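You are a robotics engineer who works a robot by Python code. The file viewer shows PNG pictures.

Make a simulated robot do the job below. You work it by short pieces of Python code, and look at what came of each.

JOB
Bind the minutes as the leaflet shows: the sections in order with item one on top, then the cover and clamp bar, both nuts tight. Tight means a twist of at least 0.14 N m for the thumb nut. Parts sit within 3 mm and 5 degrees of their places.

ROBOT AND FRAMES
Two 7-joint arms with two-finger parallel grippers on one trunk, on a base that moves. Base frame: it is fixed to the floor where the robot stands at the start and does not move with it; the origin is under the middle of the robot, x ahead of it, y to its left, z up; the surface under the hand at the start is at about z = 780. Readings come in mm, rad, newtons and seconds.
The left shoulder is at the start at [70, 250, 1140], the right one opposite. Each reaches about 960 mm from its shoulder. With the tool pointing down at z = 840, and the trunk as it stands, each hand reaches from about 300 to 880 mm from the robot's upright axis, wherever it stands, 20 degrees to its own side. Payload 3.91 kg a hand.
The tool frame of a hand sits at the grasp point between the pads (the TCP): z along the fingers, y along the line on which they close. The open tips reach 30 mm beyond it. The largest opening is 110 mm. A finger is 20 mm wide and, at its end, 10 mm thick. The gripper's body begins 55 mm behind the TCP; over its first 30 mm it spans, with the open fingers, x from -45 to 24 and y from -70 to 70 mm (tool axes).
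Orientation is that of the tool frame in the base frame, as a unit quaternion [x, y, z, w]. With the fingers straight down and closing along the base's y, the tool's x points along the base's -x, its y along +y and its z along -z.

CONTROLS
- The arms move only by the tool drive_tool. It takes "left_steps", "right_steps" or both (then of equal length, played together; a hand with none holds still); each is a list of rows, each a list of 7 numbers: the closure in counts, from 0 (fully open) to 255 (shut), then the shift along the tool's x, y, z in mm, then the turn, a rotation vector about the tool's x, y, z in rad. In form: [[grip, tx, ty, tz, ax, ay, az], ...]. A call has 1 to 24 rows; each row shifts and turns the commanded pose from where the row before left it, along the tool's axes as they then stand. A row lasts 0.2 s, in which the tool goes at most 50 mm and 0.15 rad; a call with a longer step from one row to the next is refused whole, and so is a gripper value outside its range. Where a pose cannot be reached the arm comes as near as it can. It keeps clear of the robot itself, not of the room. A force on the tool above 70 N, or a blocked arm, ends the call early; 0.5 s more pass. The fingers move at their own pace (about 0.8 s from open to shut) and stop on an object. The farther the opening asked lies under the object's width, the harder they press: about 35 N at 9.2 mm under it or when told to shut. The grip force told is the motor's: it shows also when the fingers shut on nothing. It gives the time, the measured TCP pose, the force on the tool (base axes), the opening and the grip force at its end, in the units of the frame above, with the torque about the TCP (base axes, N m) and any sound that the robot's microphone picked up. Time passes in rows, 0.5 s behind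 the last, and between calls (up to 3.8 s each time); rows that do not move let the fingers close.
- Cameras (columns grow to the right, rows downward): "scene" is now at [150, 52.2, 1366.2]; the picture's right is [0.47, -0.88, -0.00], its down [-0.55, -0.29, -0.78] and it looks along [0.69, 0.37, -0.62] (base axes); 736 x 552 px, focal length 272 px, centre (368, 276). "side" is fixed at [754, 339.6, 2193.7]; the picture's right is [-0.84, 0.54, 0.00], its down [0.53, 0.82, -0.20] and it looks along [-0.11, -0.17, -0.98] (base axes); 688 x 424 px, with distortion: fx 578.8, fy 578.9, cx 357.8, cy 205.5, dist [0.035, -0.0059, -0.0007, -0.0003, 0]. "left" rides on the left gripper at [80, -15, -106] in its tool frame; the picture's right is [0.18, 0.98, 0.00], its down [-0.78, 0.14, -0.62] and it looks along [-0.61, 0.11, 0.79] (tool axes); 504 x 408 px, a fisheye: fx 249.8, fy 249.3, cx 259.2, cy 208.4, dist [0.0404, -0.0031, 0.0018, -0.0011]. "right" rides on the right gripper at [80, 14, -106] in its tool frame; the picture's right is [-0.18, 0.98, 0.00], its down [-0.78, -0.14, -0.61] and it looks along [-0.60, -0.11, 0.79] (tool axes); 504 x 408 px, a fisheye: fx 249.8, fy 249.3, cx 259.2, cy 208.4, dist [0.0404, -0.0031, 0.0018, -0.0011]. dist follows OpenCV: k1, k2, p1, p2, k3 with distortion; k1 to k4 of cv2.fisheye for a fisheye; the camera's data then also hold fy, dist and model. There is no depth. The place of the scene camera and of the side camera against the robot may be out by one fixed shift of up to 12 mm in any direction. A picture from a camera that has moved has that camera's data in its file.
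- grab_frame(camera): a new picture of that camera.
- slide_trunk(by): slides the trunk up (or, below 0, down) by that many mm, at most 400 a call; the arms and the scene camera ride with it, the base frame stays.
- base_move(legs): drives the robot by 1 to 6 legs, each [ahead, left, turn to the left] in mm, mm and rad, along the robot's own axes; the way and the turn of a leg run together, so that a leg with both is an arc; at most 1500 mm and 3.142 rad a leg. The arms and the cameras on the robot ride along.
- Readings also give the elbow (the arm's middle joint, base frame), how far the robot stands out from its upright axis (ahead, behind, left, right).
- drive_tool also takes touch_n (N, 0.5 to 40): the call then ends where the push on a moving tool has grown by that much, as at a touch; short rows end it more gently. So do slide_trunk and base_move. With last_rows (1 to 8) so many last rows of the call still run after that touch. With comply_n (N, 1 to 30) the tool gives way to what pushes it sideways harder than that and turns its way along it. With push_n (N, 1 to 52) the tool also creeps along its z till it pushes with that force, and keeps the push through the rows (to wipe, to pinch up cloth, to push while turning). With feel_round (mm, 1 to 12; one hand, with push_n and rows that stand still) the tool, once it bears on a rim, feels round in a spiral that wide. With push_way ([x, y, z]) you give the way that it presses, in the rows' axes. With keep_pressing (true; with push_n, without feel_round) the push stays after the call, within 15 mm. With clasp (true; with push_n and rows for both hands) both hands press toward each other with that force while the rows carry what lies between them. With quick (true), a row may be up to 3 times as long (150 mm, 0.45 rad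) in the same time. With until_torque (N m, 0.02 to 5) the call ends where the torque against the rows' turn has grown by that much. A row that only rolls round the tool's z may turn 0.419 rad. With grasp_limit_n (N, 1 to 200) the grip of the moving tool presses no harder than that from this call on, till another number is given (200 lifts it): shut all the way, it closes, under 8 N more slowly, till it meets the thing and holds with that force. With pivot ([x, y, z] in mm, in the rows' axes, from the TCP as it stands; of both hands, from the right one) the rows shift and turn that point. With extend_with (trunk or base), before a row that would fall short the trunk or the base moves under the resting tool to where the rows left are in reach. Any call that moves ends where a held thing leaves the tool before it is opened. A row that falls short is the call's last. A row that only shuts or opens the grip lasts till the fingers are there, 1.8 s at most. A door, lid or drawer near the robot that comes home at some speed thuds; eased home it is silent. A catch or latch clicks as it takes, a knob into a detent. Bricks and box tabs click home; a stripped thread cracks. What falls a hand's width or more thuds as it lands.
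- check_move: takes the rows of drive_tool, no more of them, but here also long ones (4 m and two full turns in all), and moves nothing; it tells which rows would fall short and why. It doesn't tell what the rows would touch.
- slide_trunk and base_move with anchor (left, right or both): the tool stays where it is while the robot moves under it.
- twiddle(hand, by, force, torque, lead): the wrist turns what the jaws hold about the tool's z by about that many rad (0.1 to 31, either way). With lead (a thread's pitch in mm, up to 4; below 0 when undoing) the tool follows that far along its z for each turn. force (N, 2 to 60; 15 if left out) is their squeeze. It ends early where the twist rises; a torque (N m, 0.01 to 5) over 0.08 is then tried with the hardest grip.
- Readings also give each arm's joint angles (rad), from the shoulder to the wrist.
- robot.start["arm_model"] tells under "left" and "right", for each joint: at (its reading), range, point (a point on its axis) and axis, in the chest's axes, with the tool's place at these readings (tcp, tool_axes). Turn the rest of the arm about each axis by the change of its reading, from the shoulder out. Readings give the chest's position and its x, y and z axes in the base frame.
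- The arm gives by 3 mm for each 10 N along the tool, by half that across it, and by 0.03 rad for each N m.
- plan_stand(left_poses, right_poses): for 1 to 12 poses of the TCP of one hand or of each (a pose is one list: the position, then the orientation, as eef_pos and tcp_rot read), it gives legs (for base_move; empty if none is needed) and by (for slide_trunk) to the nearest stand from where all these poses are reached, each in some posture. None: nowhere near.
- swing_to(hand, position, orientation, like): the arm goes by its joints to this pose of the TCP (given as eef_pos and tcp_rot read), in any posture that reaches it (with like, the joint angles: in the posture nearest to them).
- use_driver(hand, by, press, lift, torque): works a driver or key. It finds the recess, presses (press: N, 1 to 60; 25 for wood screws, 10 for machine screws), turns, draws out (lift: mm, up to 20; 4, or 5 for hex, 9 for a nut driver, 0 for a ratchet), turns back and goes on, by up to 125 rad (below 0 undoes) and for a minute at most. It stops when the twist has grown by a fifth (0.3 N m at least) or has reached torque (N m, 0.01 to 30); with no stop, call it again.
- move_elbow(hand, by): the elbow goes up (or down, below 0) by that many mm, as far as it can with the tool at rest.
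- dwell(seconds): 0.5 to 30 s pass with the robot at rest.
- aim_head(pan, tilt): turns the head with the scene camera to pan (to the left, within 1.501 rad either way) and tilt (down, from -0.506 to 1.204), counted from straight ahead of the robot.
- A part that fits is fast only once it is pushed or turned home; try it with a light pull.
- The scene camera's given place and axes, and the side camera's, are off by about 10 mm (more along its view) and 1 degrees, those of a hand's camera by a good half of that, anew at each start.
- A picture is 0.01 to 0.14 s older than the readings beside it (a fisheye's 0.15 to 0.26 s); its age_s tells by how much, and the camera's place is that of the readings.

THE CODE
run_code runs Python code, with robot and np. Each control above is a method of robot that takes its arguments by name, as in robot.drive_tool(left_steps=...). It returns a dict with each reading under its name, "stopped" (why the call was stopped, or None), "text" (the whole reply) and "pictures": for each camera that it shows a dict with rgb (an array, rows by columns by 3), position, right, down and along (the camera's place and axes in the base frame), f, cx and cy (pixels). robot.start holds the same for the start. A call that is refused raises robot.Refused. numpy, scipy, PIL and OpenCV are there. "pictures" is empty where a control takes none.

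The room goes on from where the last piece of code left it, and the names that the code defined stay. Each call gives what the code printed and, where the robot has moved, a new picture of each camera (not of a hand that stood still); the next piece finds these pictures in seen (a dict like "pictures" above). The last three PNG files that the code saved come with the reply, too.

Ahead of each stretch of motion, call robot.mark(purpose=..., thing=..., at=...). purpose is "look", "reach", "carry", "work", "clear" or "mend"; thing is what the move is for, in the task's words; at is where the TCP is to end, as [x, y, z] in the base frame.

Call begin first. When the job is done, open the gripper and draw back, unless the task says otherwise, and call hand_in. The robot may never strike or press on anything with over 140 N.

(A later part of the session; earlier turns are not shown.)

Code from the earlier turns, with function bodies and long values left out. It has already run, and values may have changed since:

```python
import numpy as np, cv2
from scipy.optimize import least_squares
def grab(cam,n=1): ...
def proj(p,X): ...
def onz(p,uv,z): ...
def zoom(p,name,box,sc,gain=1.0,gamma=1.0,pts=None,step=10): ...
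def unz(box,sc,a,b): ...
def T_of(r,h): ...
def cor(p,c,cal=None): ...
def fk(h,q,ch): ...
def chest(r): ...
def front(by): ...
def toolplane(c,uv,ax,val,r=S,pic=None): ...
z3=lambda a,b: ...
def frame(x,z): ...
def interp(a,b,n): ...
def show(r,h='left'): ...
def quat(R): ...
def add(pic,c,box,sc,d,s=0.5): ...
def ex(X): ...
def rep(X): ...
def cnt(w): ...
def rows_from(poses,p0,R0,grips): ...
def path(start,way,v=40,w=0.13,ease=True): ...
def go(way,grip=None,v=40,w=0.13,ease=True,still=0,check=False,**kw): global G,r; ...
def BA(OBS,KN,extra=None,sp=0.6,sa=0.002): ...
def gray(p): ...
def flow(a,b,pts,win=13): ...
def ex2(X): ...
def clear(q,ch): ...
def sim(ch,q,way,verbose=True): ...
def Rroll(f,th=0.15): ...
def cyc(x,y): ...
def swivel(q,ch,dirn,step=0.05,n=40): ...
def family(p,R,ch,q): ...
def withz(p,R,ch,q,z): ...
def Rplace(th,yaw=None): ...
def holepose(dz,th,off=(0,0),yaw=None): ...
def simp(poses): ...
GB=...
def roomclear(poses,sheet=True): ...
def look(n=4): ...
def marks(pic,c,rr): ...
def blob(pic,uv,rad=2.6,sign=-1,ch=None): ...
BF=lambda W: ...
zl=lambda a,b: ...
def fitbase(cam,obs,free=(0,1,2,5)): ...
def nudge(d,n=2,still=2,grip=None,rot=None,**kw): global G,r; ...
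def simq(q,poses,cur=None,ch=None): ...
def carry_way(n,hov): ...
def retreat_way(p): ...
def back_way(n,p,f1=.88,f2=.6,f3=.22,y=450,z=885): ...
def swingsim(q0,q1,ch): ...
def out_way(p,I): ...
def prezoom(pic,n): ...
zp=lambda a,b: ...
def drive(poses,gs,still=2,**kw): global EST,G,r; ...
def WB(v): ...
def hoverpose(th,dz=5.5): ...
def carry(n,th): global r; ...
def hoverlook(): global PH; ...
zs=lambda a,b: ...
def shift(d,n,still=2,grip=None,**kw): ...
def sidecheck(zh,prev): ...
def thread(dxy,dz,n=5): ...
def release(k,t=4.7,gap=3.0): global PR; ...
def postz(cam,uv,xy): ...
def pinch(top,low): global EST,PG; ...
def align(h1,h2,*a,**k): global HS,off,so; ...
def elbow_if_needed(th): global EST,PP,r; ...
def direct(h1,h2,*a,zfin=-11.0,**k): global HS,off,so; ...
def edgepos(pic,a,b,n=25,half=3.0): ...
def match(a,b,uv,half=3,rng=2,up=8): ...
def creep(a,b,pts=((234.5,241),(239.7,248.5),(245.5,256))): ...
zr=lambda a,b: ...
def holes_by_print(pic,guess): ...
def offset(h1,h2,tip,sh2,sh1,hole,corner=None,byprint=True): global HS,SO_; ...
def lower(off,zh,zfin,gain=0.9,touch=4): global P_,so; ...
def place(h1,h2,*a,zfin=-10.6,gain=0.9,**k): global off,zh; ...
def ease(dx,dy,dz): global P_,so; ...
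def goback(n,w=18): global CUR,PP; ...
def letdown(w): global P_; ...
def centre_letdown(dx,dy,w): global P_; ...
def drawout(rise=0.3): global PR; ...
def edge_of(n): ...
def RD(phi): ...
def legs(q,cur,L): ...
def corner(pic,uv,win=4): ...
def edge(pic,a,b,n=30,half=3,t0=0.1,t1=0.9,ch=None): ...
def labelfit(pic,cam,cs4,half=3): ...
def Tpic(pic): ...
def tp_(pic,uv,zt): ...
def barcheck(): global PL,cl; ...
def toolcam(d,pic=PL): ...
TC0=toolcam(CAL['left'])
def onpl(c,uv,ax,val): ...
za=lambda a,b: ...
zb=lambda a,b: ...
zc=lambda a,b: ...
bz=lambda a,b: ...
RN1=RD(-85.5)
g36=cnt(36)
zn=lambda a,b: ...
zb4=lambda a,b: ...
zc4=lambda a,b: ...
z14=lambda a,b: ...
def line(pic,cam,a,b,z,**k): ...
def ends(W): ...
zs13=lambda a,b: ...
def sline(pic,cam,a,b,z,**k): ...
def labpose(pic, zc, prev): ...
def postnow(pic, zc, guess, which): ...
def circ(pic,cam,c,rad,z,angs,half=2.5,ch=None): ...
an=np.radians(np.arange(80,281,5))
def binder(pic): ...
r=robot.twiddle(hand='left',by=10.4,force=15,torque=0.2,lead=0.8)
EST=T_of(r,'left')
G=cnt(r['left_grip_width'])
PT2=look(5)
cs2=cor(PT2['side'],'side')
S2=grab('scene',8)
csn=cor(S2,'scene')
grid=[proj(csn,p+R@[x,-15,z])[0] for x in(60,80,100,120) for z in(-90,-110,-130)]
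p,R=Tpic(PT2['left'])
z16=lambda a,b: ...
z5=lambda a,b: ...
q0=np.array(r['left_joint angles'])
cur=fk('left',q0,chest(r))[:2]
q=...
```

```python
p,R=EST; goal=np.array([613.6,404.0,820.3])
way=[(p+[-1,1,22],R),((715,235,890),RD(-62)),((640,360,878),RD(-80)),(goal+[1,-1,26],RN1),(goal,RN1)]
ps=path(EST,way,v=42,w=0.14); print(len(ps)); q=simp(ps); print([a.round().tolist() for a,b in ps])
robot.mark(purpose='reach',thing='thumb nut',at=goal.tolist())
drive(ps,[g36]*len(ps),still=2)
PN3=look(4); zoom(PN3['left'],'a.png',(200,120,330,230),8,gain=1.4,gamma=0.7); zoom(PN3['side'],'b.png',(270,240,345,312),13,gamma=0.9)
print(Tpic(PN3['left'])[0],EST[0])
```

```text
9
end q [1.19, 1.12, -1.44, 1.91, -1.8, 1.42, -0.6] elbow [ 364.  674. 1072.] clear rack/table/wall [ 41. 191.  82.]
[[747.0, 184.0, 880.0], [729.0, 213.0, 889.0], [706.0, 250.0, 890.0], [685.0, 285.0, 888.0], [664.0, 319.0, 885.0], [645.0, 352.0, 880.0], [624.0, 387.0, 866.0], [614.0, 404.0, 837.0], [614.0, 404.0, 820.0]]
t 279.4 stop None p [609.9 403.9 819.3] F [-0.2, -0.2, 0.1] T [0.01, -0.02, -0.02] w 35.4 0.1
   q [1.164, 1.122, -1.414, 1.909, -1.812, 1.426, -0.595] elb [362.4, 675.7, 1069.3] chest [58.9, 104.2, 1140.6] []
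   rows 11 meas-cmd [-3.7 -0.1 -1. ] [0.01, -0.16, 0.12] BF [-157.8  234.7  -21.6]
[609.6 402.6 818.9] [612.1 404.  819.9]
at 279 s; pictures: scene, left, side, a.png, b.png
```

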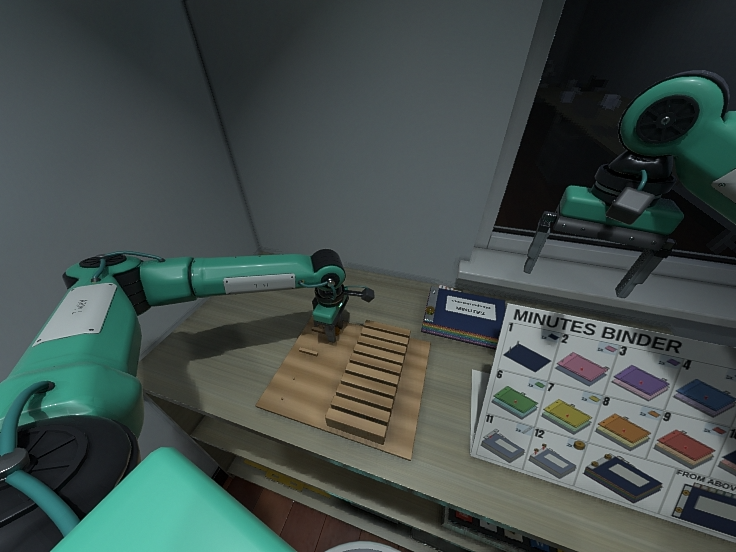

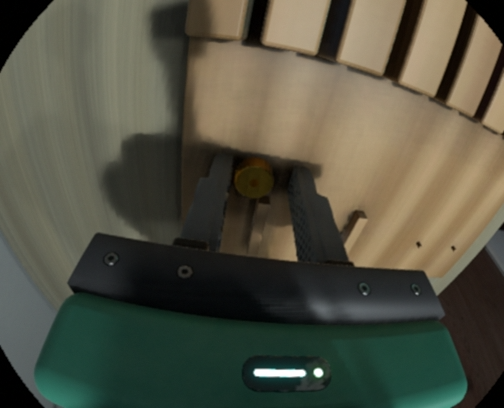

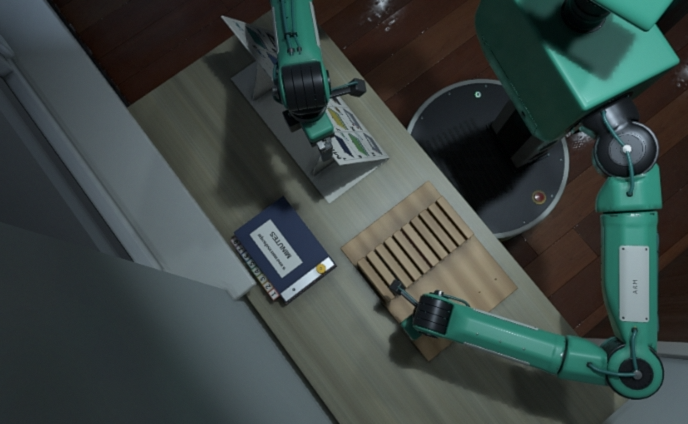

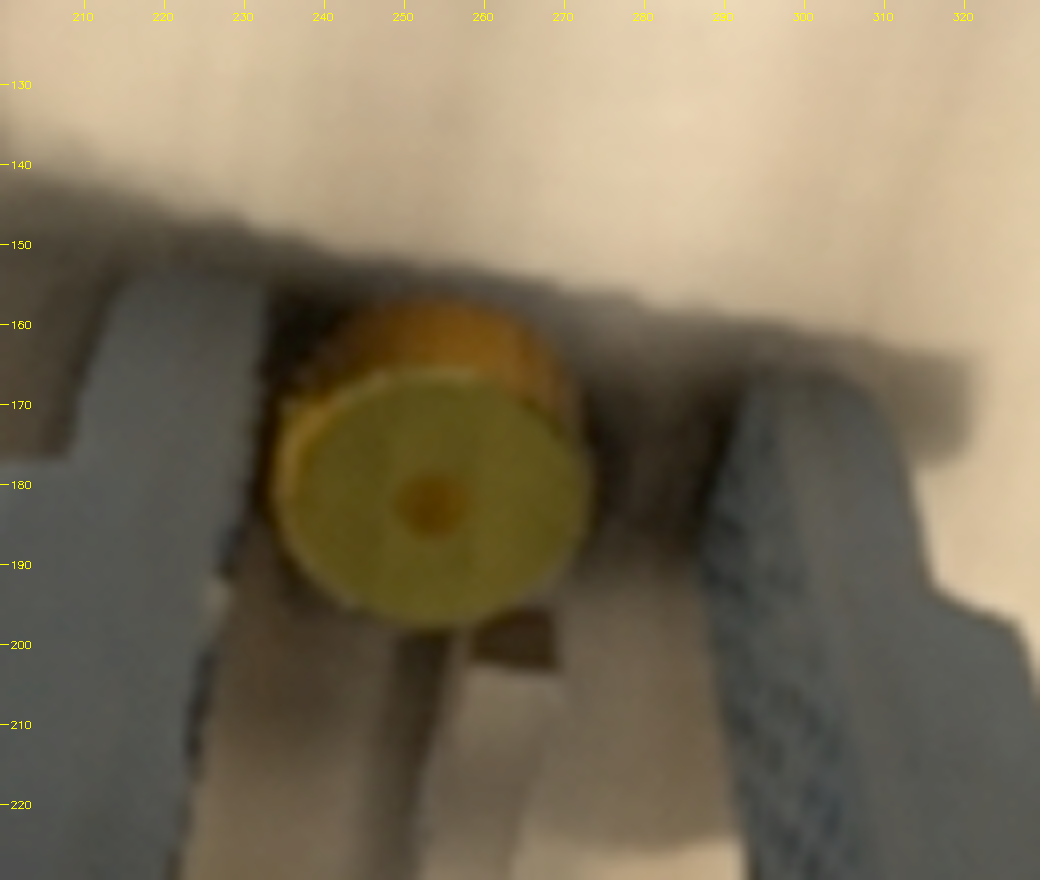

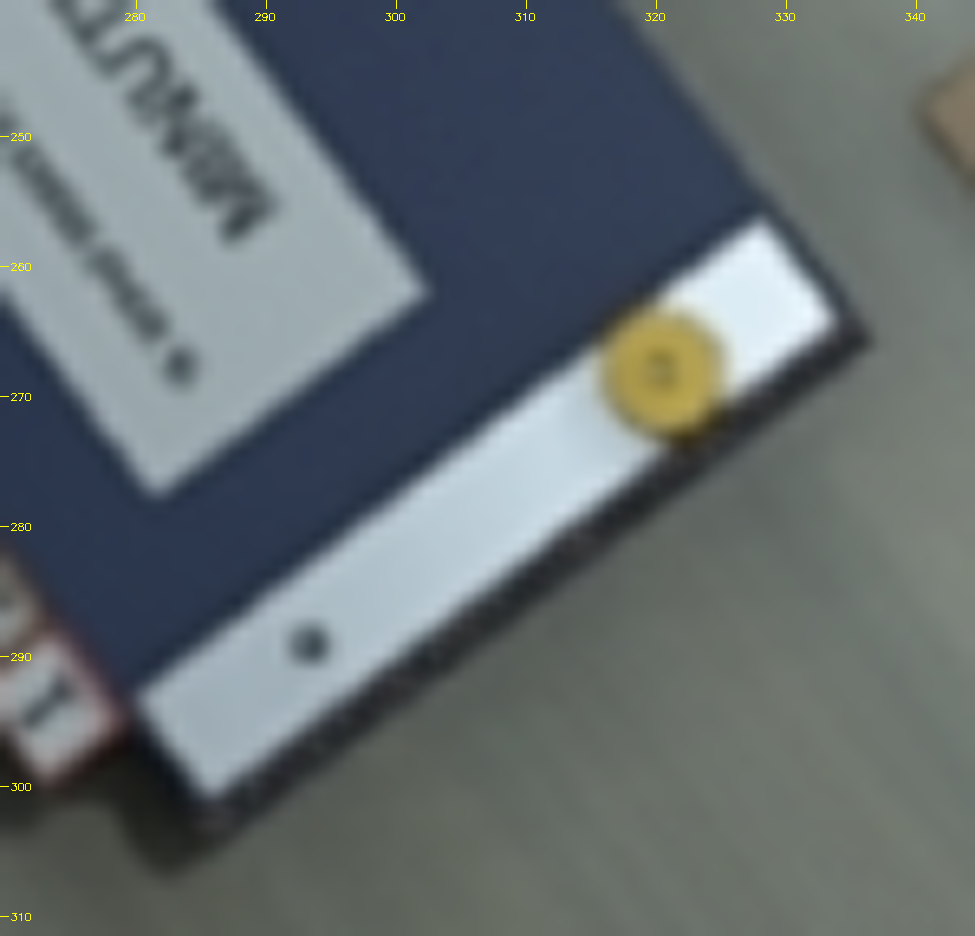

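```python
np.set_printoptions(precision=2,suppress=True)
un=blob(PN3['left'],zn(432,503),5.0,-1,1)
for z in(19,20,21):
    c=onpl(TC0,un,2,z); print(z,c,circ(PN3['left'],TC0,c,11.3,z,an,ch=[.5,.5,-1]))
c=onpl(TC0,un,2,19.4); d=c-np.array([-1.2,-0.5,21.3]); print(d)
p,R=EST; pg=p+R@d
robot.mark(purpose='reach',thing='thumb nut',at=pg.tolist())
drive([(pg,R),(pg,R),(pg,R)],[G,G,255],still=1)
PN4=grab('left',5); zoom(PN4,'a.png',(200,120,330,230),8,gain=1.6,gamma=0.7)
un=blob(PN4,(261,181),5.0,-1,1); print(un,[onpl(TC0,un,2,z) for z in(21,22)],Tpic(PN4)[0])
```

```text
19 [-1.72 -4.79 19.  ] (array([-0.72, -4.97, 11.31]), np.float64(0.14))
20 [-2.36 -4.7  20.  ] (array([-1.35, -4.87, 11.41]), np.float64(0.14))
21 [-3.   -4.61 21.  ] (array([-1.99, -4.78, 11.5 ]), np.float64(0.14))
[-0.78 -4.26 -1.9 ]
t 280.5 stop None p [615.4 405.  821.5] F [-0.1, -0.1, 0.3] T [0.01, -0.01, 0.04] w 19.5 34.6
   q [1.169, 1.119, -1.41, 1.895, -1.803, 1.431, -0.607] elb [364.0, 677.2, 1067.0] chest [58.9, 104.2, 1140.6] []
   rows 4 meas-cmd [-0.9  -0.07 -0.3 ] [-0.0, 0.06, 0.07] BF [-152.2   235.37  -19.42]
[260.7  182.34] [array([-1.88, -0.46, 21.  ]), array([-2.51, -0.33, 22.  ])] [613.5  404.62 820.99]
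at 281 s; pictures: scene, left, side, a.png
```

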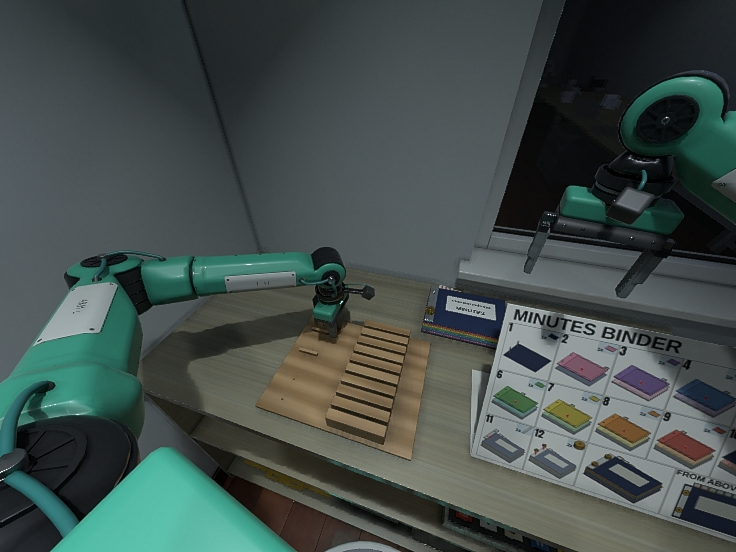

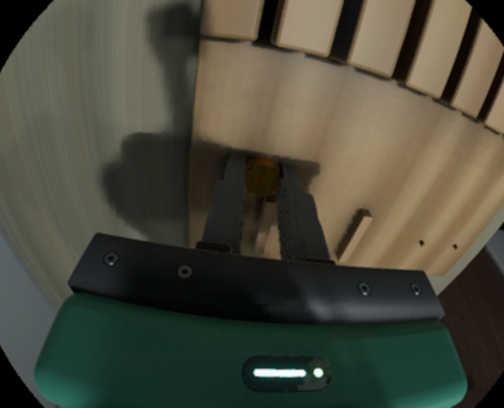

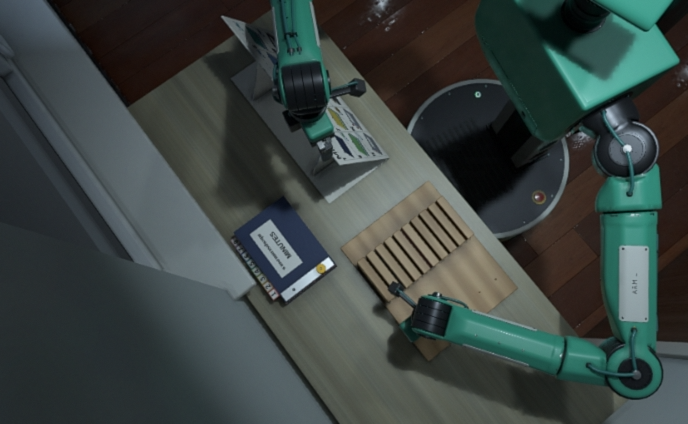

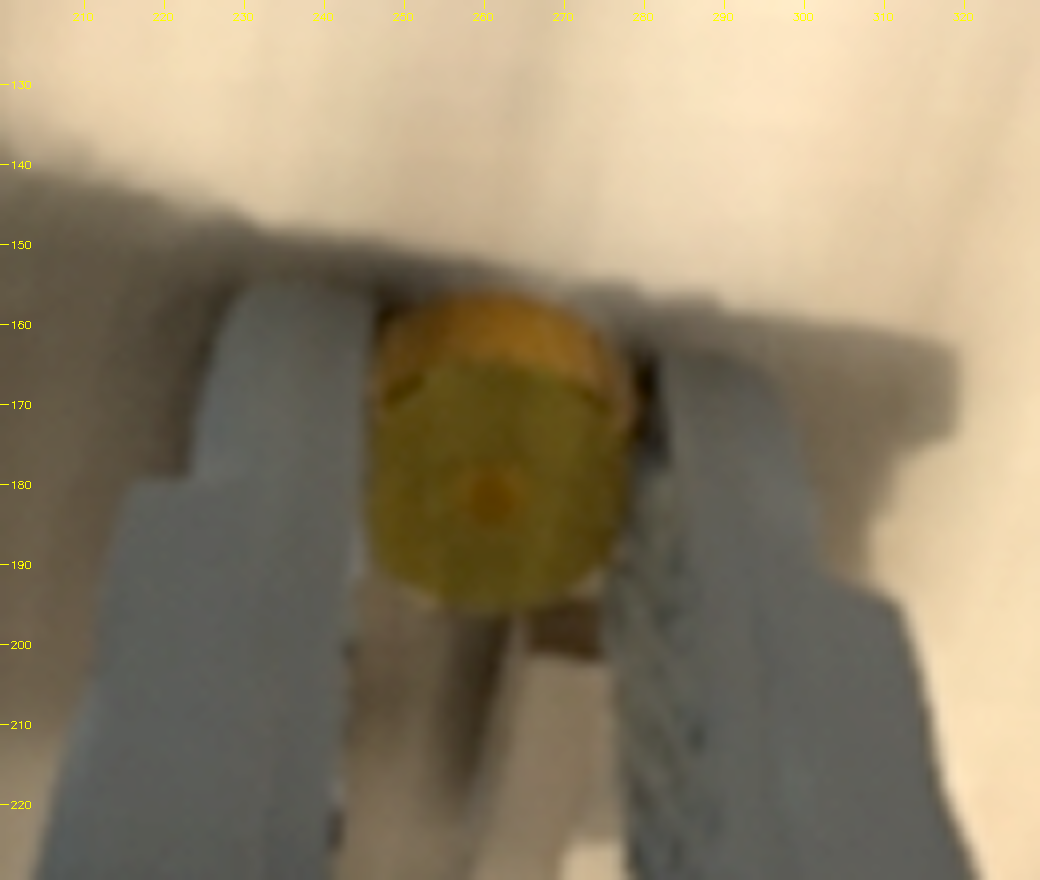

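```python
p,R=EST; goal=WB([40.4,1.9,35.3])
way=[(p+[2,-2,28],RN1),((650,368,884),RN1),((785,226,890),RN1),(goal+[-7,8,6],RN1),(goal,RN1)]
ps=path(EST,way,v=42,w=0.14); print(len(ps)); q=simp(ps); print(roomclear(ps,False)[:,2:].min(0))
robot.mark(purpose='carry',thing='thumb nut',at=goal.tolist())
drive(ps,[255]*len(ps),still=2)
PH=look(5); zoom(PH['left'],'a.png',(180,20,460,265),4,gain=1.2,gamma=0.7)
print(BF(Tpic(PH['left'])[0]))
un=blob(PH['left'],(261,181.6),5.0,-1,1); NT=onpl(TC0,un,2,21.0); print('nut',un,NT)
g1,z1,_=postnow(PH['left'],52,NT[:2],2)
```

```text
10
end q [1.38, 0.35, -1.4, 1.01, -1.78, 1.56, -0.75] elbow [ 537.  424. 1074.] clear rack/table/wall [ 49. 199.  82.]
[ 47.77  99.   813.66]
t 283.8 stop None p [825.7 184.9 876.9] F [-0.7, -0.6, -1.4] T [-0.02, -0.01, -0.01] w 19.5 35.0
   q [1.388, 0.351, -1.4, 1.011, -1.775, 1.566, -0.74] elb [536.4, 422.9, 1075.2] chest [59.9, 102.2, 1140.3] []
   rows 12 meas-cmd [-0.03 -2.46  0.68] [0.0, 0.0, 0.12] BF [40.18 -0.55 35.98]
[39.75 -1.25 35.67]
nut [260.93 181.58] [-1.34 -0.43 21.  ]
  post [-3.72 -0.51] cover z 53.52 w 119.34 label w 60.16 yaw -0.19
at 284 s; pictures: scene, left, side, a.png
```

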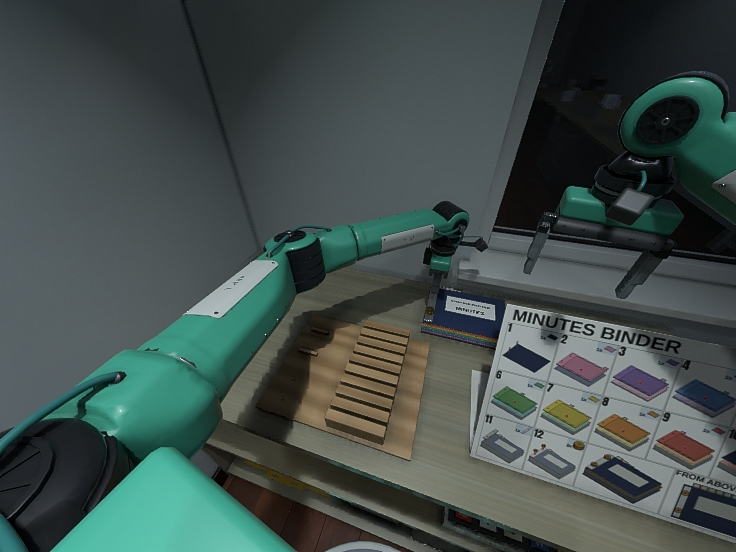

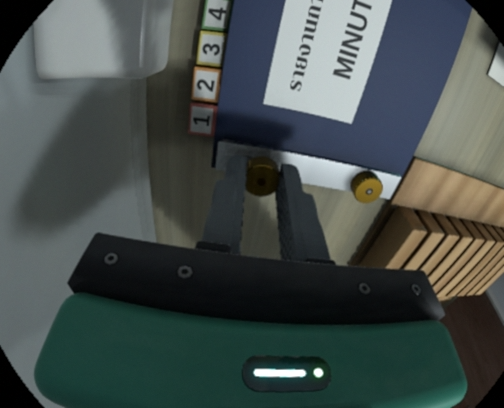

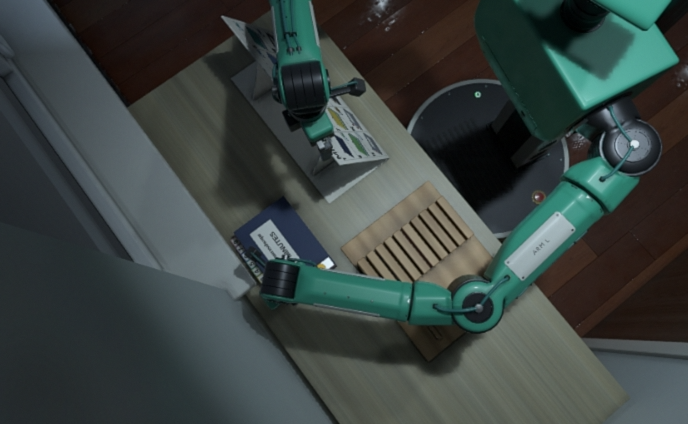

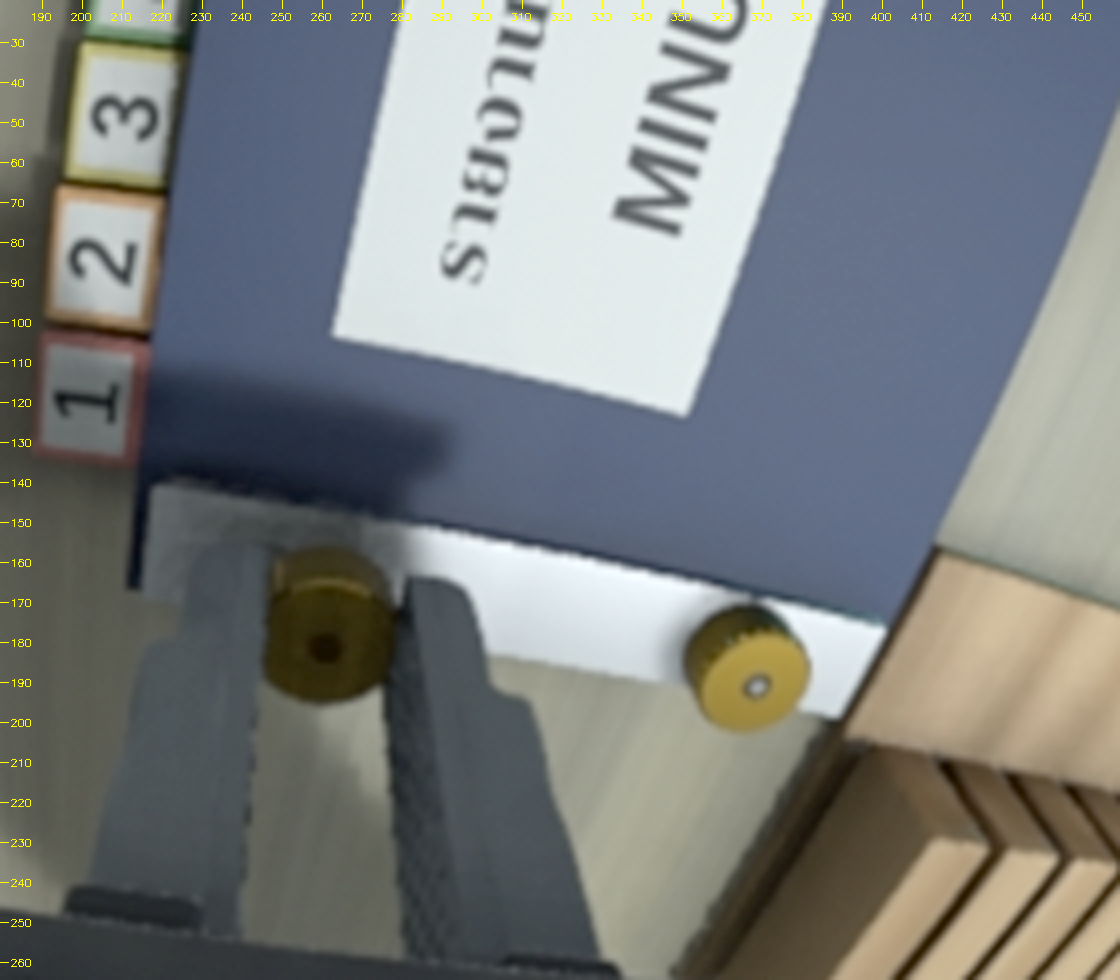

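```python
u=blob(PH['left'],(369,191),2.0,1); print([onpl(TC0,u,2,z) for z in(37.5,38.5,39.5)])
p,R=EST; d=np.array([-2.25,-0.1])
ps=[(p+R@[d[0],d[1],1.5],R),(p+R@[d[0],d[1],4.0],R)]
robot.mark(purpose='carry',thing='thumb nut',at=ps[-1][0].tolist())
drive(ps,[255]*2,still=2)
PL4=grab('left',6); g1,z1,_=postnow(PL4,49.3,NT[:2],2); print('left over',g1-NT[:2])
```

```text
[array([-4.6 , 79.34, 37.5 ]), array([-5.18, 80.03, 38.5 ]), array([-5.75, 80.71, 39.5 ])]
t 284.7 stop None p [826.  189.2 873.4] F [0.1, -0.4, 0.5] T [0.01, -0.01, 0.0] w 19.5 35.1
   q [1.382, 0.36, -1.4, 1.014, -1.777, 1.56, -0.744] elb [535.3, 424.2, 1073.9] chest [59.8, 102.3, 1140.4] []
   rows 4 meas-cmd [0.36 0.57 0.91] [0.0, 0.0, 0.07] BF [40.82  3.71 32.48]
  post [ 0.77 -0.51] cover z 49.76 w 119.32 label w 60.22 yaw -0.15
left over [ 2.12 -0.08]
at 285 s; pictures: scene, left, side
```

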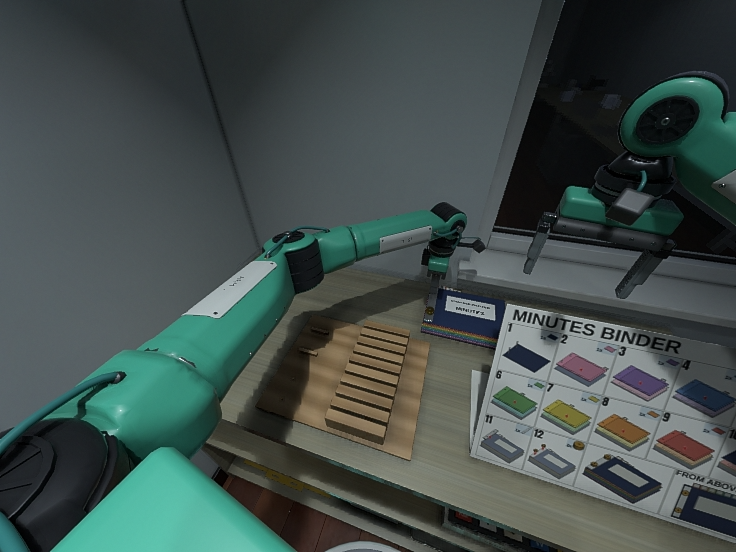

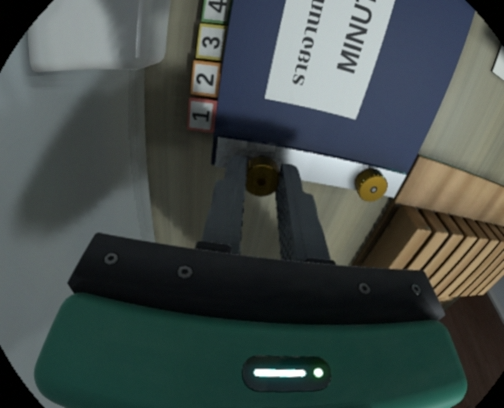

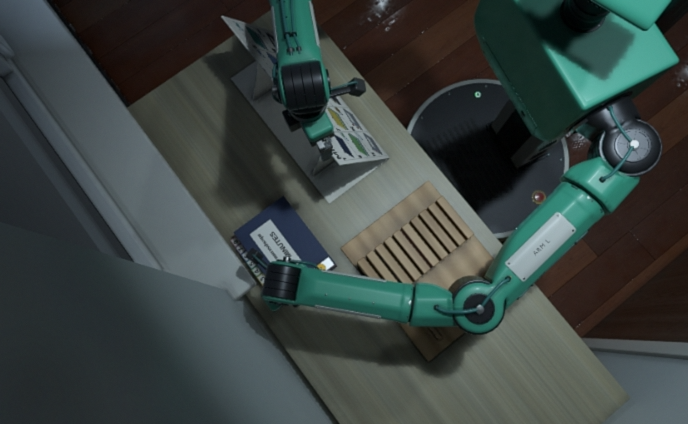

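```python
p,R=EST
ps=[(p+R@[1.6,-0.05,0.8],R)]
robot.mark(purpose='carry',thing='thumb nut',at=(ps[-1][0]-[0,0,8]).tolist())
drive(ps,[255],still=2)
PL4=grab('left',6); g1,z1,_=postnow(PL4,49,NT[:2],2); lo=g1-NT[:2]-[0.5,0.1]; print('left over',lo)
if np.linalg.norm(lo)<1.1:
    p,R=EST; d=lo*0.7
    ps=[(p+R@[d[0],d[1],z],R) for z in (0.5,2.5,4.5,6.5,8,9.3)]
    drive(ps,[255]*len(ps),still=2,touch_n=3)
    PL5=grab('left',6); g1,z1,_=postnow(PL5,16.7+0.7+BF(T_of(r,'left')[0])[2],NT[:2],2)
    un=blob(PL5,(261,181.6),5.0,-1,1); print('nut',onpl(TC0,un,2,21)); zoom(PL5,'a.png',(200,120,330,230),8,gain=1.6,gamma=0.7); print(r['left_mean force'])
```

```text
t 285.4 stop None p [825.8 187.2 871.3] F [-0.7, 0.3, -0.6] T [0.0, 0.04, 0.0] w 19.5 34.7
   q [1.381, 0.354, -1.401, 1.011, -1.778, 1.557, -0.744] elb [536.0, 425.7, 1072.8] chest [59.9, 102.3, 1140.3] []
   rows 3 meas-cmd [-0.16 -0.07 -0.76] [0.0, 0.0, 0.04] BF [40.46  1.73 30.38]
  post [-1.12 -0.53] cover z 48.37 w 119.32 label w 60.19 yaw -0.18
left over [-0.27 -0.2 ]
t 287.2 stop stopped in row 7 (left hand): the force on the tool changed by as much as was asked; the commanded pose now lies on the row's line, as far along as the tool got p [826.2 188.8 863. ] F [0.8, -0.7, -0.2] T [0.01, 0.04, 0.01] w 19.5 34.9
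   q [1.372, 0.354, -1.405, 1.005, -1.782, 1.546, -0.747] elb [534.5, 427.5, 1067.9] chest [59.8, 102.1, 1140.3] []
   rows 8 meas-cmd [0.18 1.36 0.55] [0.0, 0.0, 0.03] BF [40.98  3.3  22.08]
  post [-1.   -0.07] cover z 40.6 w 119.28 label w 60.21 yaw -0.17
nut [-1.48 -0.17 21.  ]
Traceback (most recent call last):
  File "code125", line 11, in <module>
    un=blob(PL5,(261,181.6),5.0,-1,1); print('nut',onpl(TC0,un,2,21)); zoom(PL5,'a.png',(200,120,330,230),8,gain=1.6,gamma=0.7); print(r['left_mean force'])
                                                                                                                                       ~^^^^^^^^^^^^^^^^^^^
KeyError: 'left_mean force'
at 287 s; pictures: scene, left, side, a.png
```

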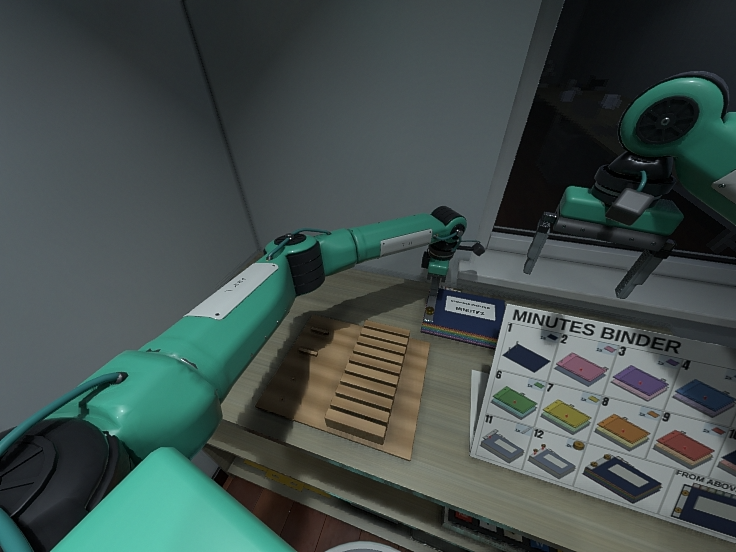

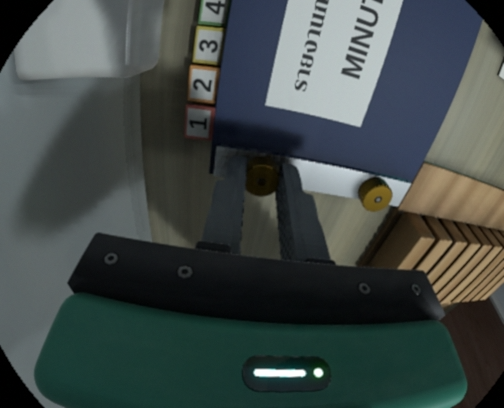

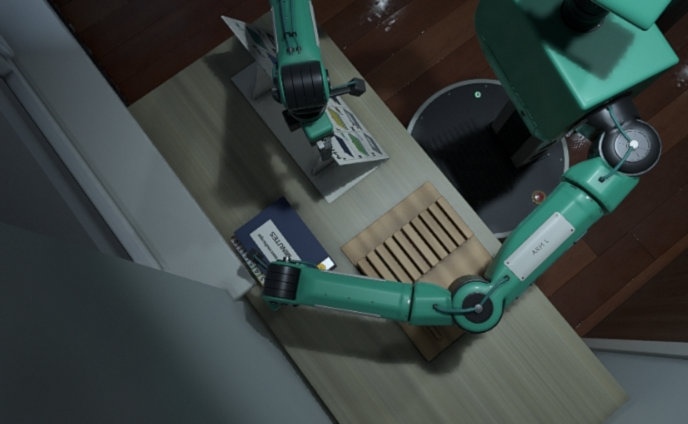

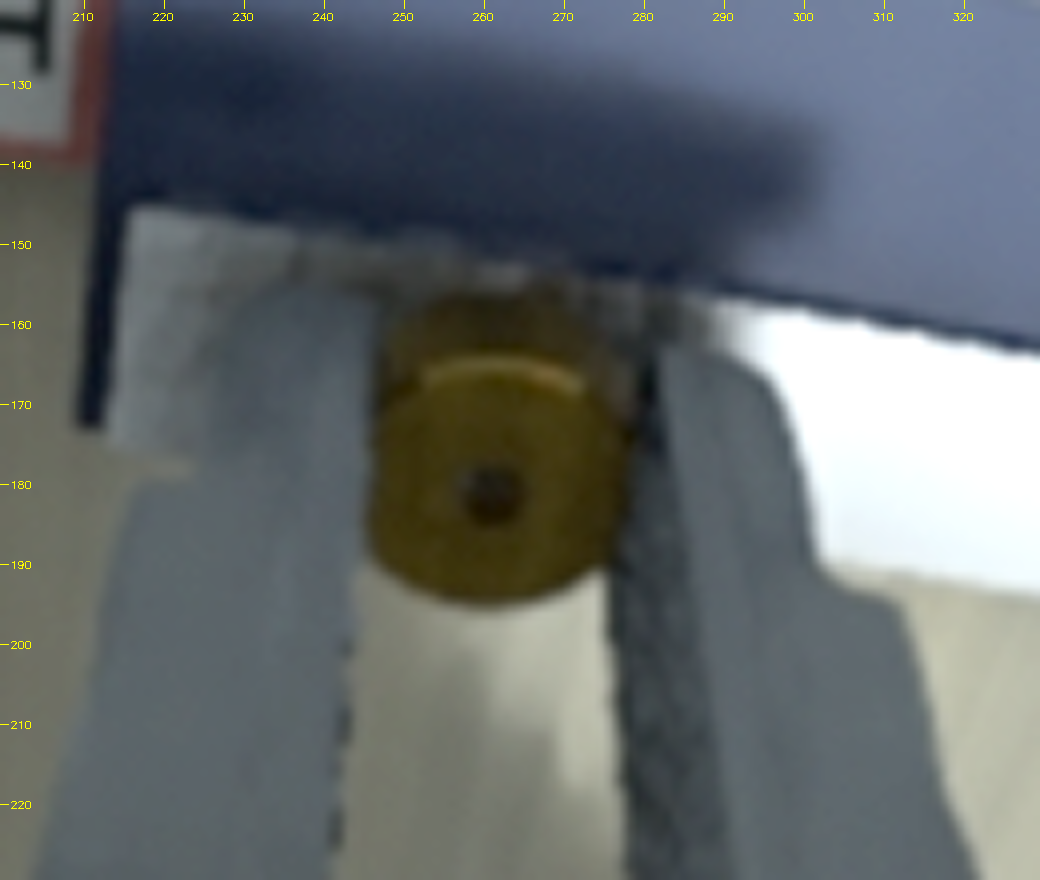

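```python
p,R=EST
robot.mark(purpose='work',thing='thumb nut',at=(p-[0,0,4]).tolist())
r=robot.twiddle(hand='left',by=31,force=15,torque=0.2,lead=0.8); print({k:v for k,v in r.items() if not k.startswith(('right','text','chest'))})
EST=T_of(r,'left'); G=cnt(r['left_grip_width']); print(BF(EST[0]),np.degrees(np.arctan2(EST[1][1,0],EST[1][0,0])))
PT3=look(5); zoom(PT3['left'],'a.png',(200,120,330,230),8,gain=1.6,gamma=0.7); print(binder(PT3['side']),BF(Tpic(PT3['left'])[0]))
```

```text
{'stopped': None, 'time_s': 350.1, 'left_eef_pos': [826.3, 187.1, 861.3], 'left_tcp_rot': [0.054, 0.999, 0.002, -0.002], 'left_force': [-0.2, 0.3, 0.2], 'left_mean force': [0.09, -0.24, -0.55], 'left_ft_torque': [0.01, -0.01, -0.01], 'left_grip_width': 31.8, 'left_finger_force': 0.1, 'left_joint angles': [1.438, 0.354, -1.553, 0.997, -1.667, 1.48, -2.499], 'left_elbow': [540.8, 421.4, 1091.7], 'trunk travel left (down, up)': [-577.0, 363.0], 'robot x, y, heading': [56.0, 99.9, -0.101], 'stands out': [815.0, 290.0, 443.0, 461.0], 'head pan, tilt': [0.487, 0.667], 'fingers rolled': 20.595, 'strokes': 8, 'pictures': {}}
[40.95  1.6  20.38] 173.81233916056138
[[-14.93, -15.0], [44.75, 46.01], [-168.82, -169.09], [-73.91, -74.75]] [40.88  2.25 20.29]
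at 350 s; pictures: scene, left, side, a.png
```

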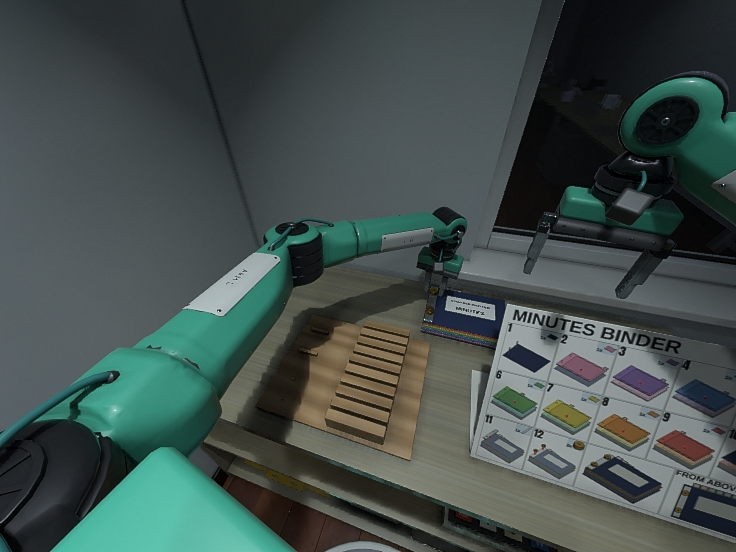

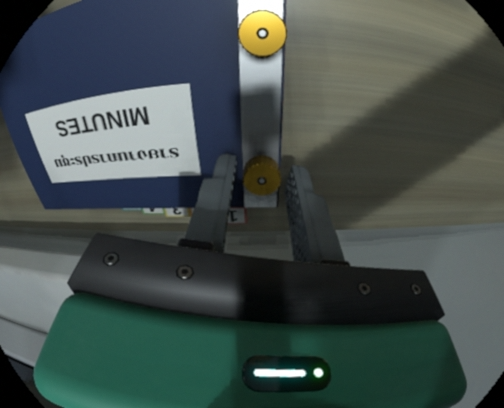

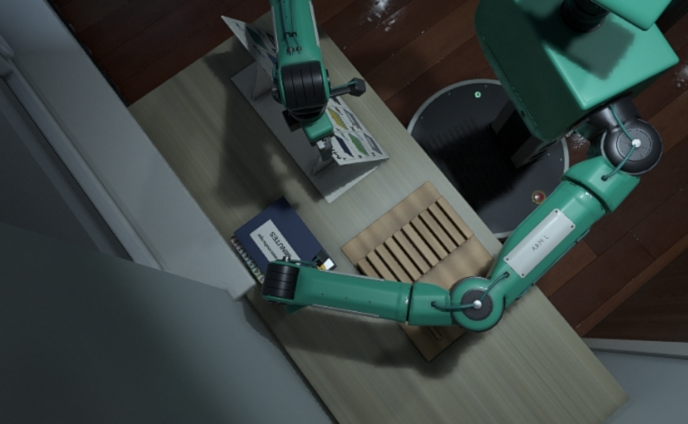

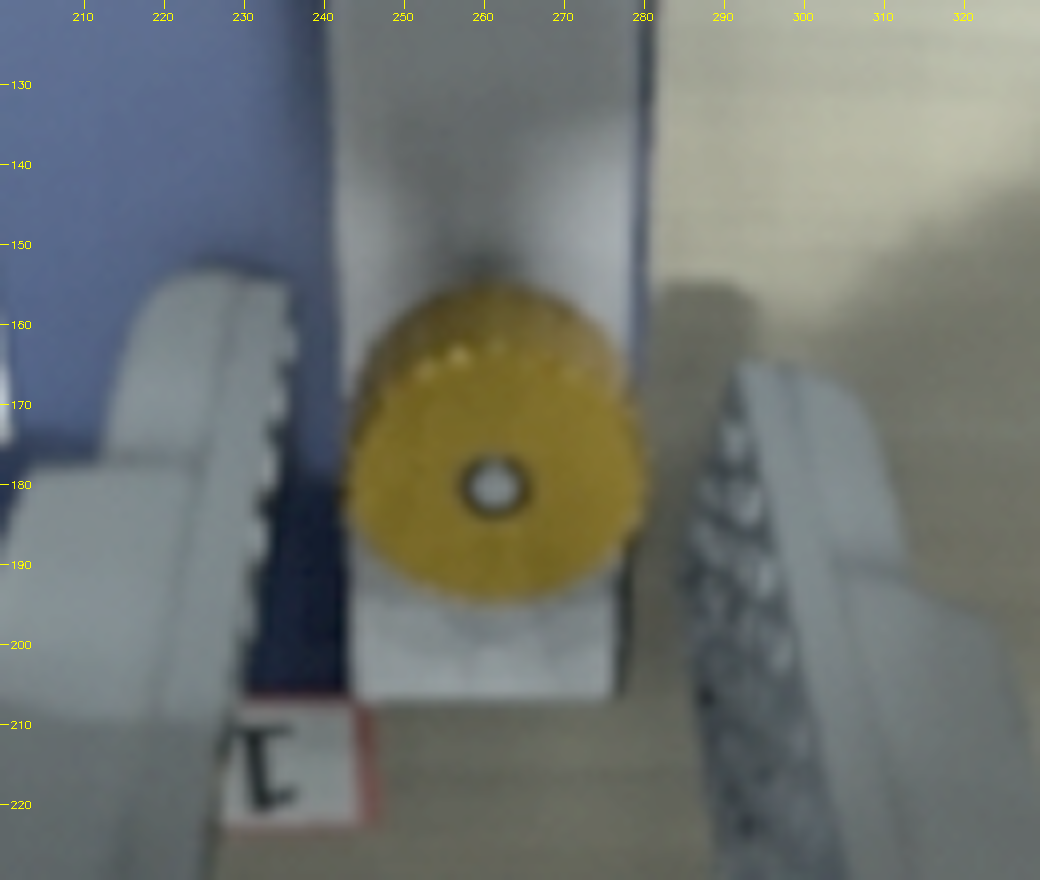

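```python
p,R=EST
robot.mark(purpose='work',thing='thumb nut',at=(p-[0,0,1]).tolist())
r=robot.twiddle(hand='left',by=10.4,force=15,torque=0.2,lead=0.8); print({k:v for k,v in r.items() if not k.startswith(('right','text','chest'))})
EST=T_of(r,'left'); G=cnt(r['left_grip_width']); print(BF(EST[0]),np.degrees(np.arctan2(EST[1][1,0],EST[1][0,0])))
PT4=look(5); zoom(PT4['left'],'a.png',(200,120,330,230),8,gain=1.6,gamma=0.7); print(binder(PT4['side']),BF(Tpic(PT4['left'])[0]))
```

```text
{'stopped': None, 'time_s': 405.6, 'left_eef_pos': [828.4, 187.6, 858.3], 'left_tcp_rot': [0.86, -0.51, 0.001, -0.001], 'left_force': [0.0, -0.2, -0.4], 'left_mean force': [0.12, -0.19, -0.04], 'left_ft_torque': [-0.02, -0.02, 0.02], 'left_grip_width': 32.1, 'left_finger_force': 0.1, 'left_joint angles': [1.412, 0.356, -1.506, 1.0, -1.709, 1.494, -0.321], 'left_elbow': [541.6, 426.8, 1081.1], 'trunk travel left (down, up)': [-577.0, 363.0], 'robot x, y, heading': [56.0, 99.9, -0.101], 'stands out': [843.0, 290.0, 446.0, 461.0], 'head pan, tilt': [0.487, 0.667], 'fingers rolled': 10.402, 'strokes': 7, 'pictures': {}}
[43.08  1.93 17.38] -61.337908278968726
[[-14.91, -15.16], [45.22, 45.84], [-168.75, -168.98], [-73.79, -75.07]] [41.34 -0.02 16.85]
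at 406 s; pictures: scene, left, side, a.png
```

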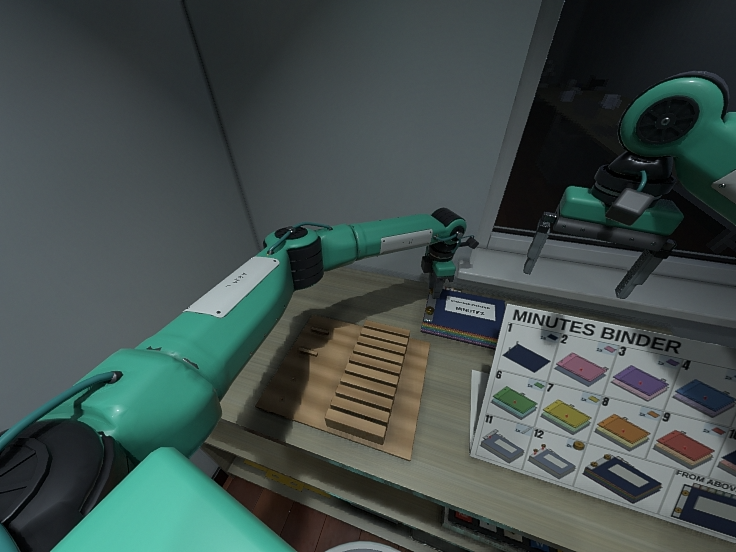

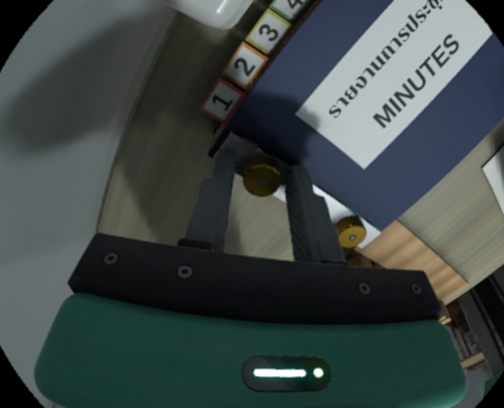

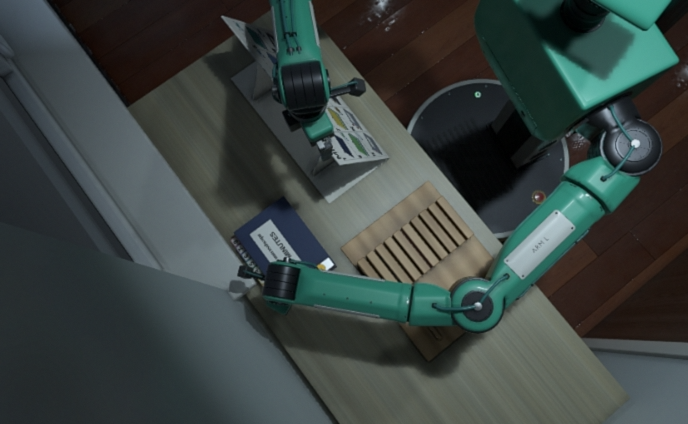

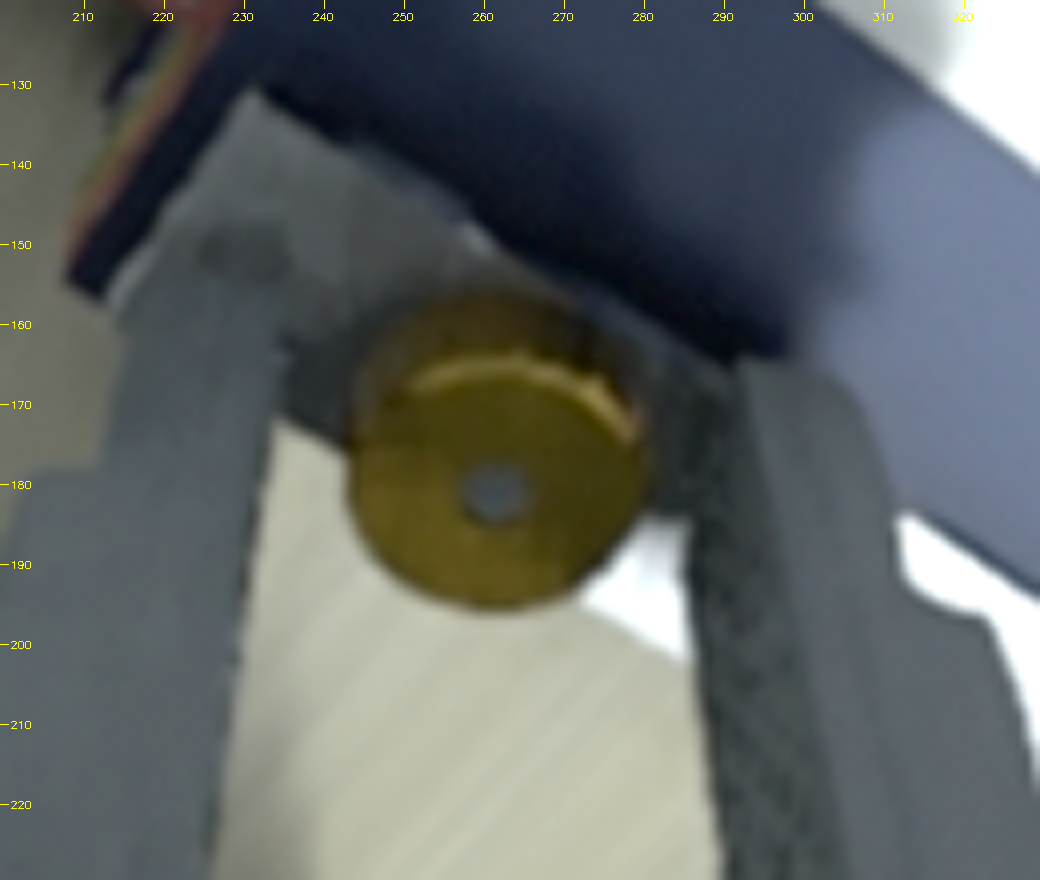

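```python
print(r['text'][-300:])
def labelpose(pic,yaw0,t0,zc):
    # fit the label's rectangle (binder frame -> tool frame); returns a function
    x=np.array([t0[0],t0[1],zc,yaw0])
    def M(x,b):
        c,s=np.cos(x[3]),np.sin(x[3]); b=np.atleast_2d(b); return np.c_[x[0]+c*b[:,0]+s*b[:,1],x[1]+s*b[:,0]-c*b[:,1],x[2]-b[:,2]]
    segs=[((2,-39.2),(-50,-39.2),1),((5.45,-43),(5.45,-85),0),((-54.55,-43),(-54.55,-85),0)]
    for it in range(4):
        E=[]
        for a,b,ax in segs:
            pts=np.linspace(np.r_[a,0],np.r_[b,0],5); U=proj(TC0,M(x,pts))
            for i in range(4):
                if U[i:i+2,1].min()>6: E+= [(u,ax,a[ax]) for u in edge(pic,U[i],U[i+1],half=5 if it<2 else 3,n=6,t0=0,t1=0.9)]
        def res(x):
            c,s=np.cos(x[3]),np.sin(x[3]); o=[]
            for u,ax,v in E:
                w=onpl(TC0,u,2,x[2])[:2]-x[:2]; o.append([c*w[0]+s*w[1],s*w[0]-c*w[1]][ax]-v)
            return np.array(o)
        o=least_squares(res,x,loss='soft_l1',f_scale=0.2); x=o.x
    return x,np.abs(o.fun).mean(),M
for name,pic,ph,zc,n1,n2 in(('PT3',PT3['left'],173.8,37,(262.3,33),(261.2,180.3)),('PT4',PT4['left'],-61.3,34,(353,237),(261.4,181)),('PL5',PL5,-85.5,40,(378,199),(261,181.5))):
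    x,e,M=labelpose(pic,np.radians(ph-4.5),(-1,-0.4),zc); print(name,x[:3],np.degrees(x[3]).round(2),e.round(2))
    for b,u in(((-80,0),n1),((0,0),n2)):
        u=blob(pic,u,2.2,1,2) if name!='PL5' or b[0]<0 else np.array(u)
        zs_=np.arange(8,24,0.1); U=proj(TC0,M(x,np.c_[zs_*0+b[0],zs_*0+b[1],zs_])); d=np.linalg.norm(U-u,axis=1); print('    ',u,'height over cover',zs_[d.argmin()].round(1),'miss px',d.min().round(2))
zoom(PT4['left'],'a.png',(235,150,385,260),7,gain=1.6,gamma=0.7); zoom(PT2['left'],'b.png',(238,152,288,202),16,gain=2,gamma=0.7); zoom(PT4['left'],'c.png',(238,152,288,202),16,gain=2,gamma=0.7)
```

```text
, up): [-577.0, 363.0]
robot x, y, heading: [56.0, 99.9, -0.101]
stands out: [843.0, 290.0, 446.0, 461.0]
chest position: [59.8, 102.2, 1140.3]
chest axes: [[0.9945, -0.1045, -0.0049], [0.1045, 0.9945, -0.0002], [0.0049, -0.0003, 1.0]]
head pan, tilt: [0.487, 0.667]
fingers rolled: 10.402
strokes: 7
PT3 [-0.58 -0.52 37.01] 169.44 0.07
     [262.34  32.56] height over cover 10.4 miss px 1.33
     [261.35 180.49] height over cover 16.0 miss px 0.33
PT4 [ 0.2  -0.26 34.86] -65.17 0.03
     [352.16 237.34] height over cover 16.3 miss px 0.22
     [261.49 181.59] height over cover 16.2 miss px 0.25
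PL5 [-0.75 -0.41 40.02] -89.74 0.04
     [377.77 199.28] height over cover 16.2 miss px 0.53
     [261.  181.5] height over cover 19.8 miss px 0.16
at 406 s; pictures: a.png, b.png, c.png
```

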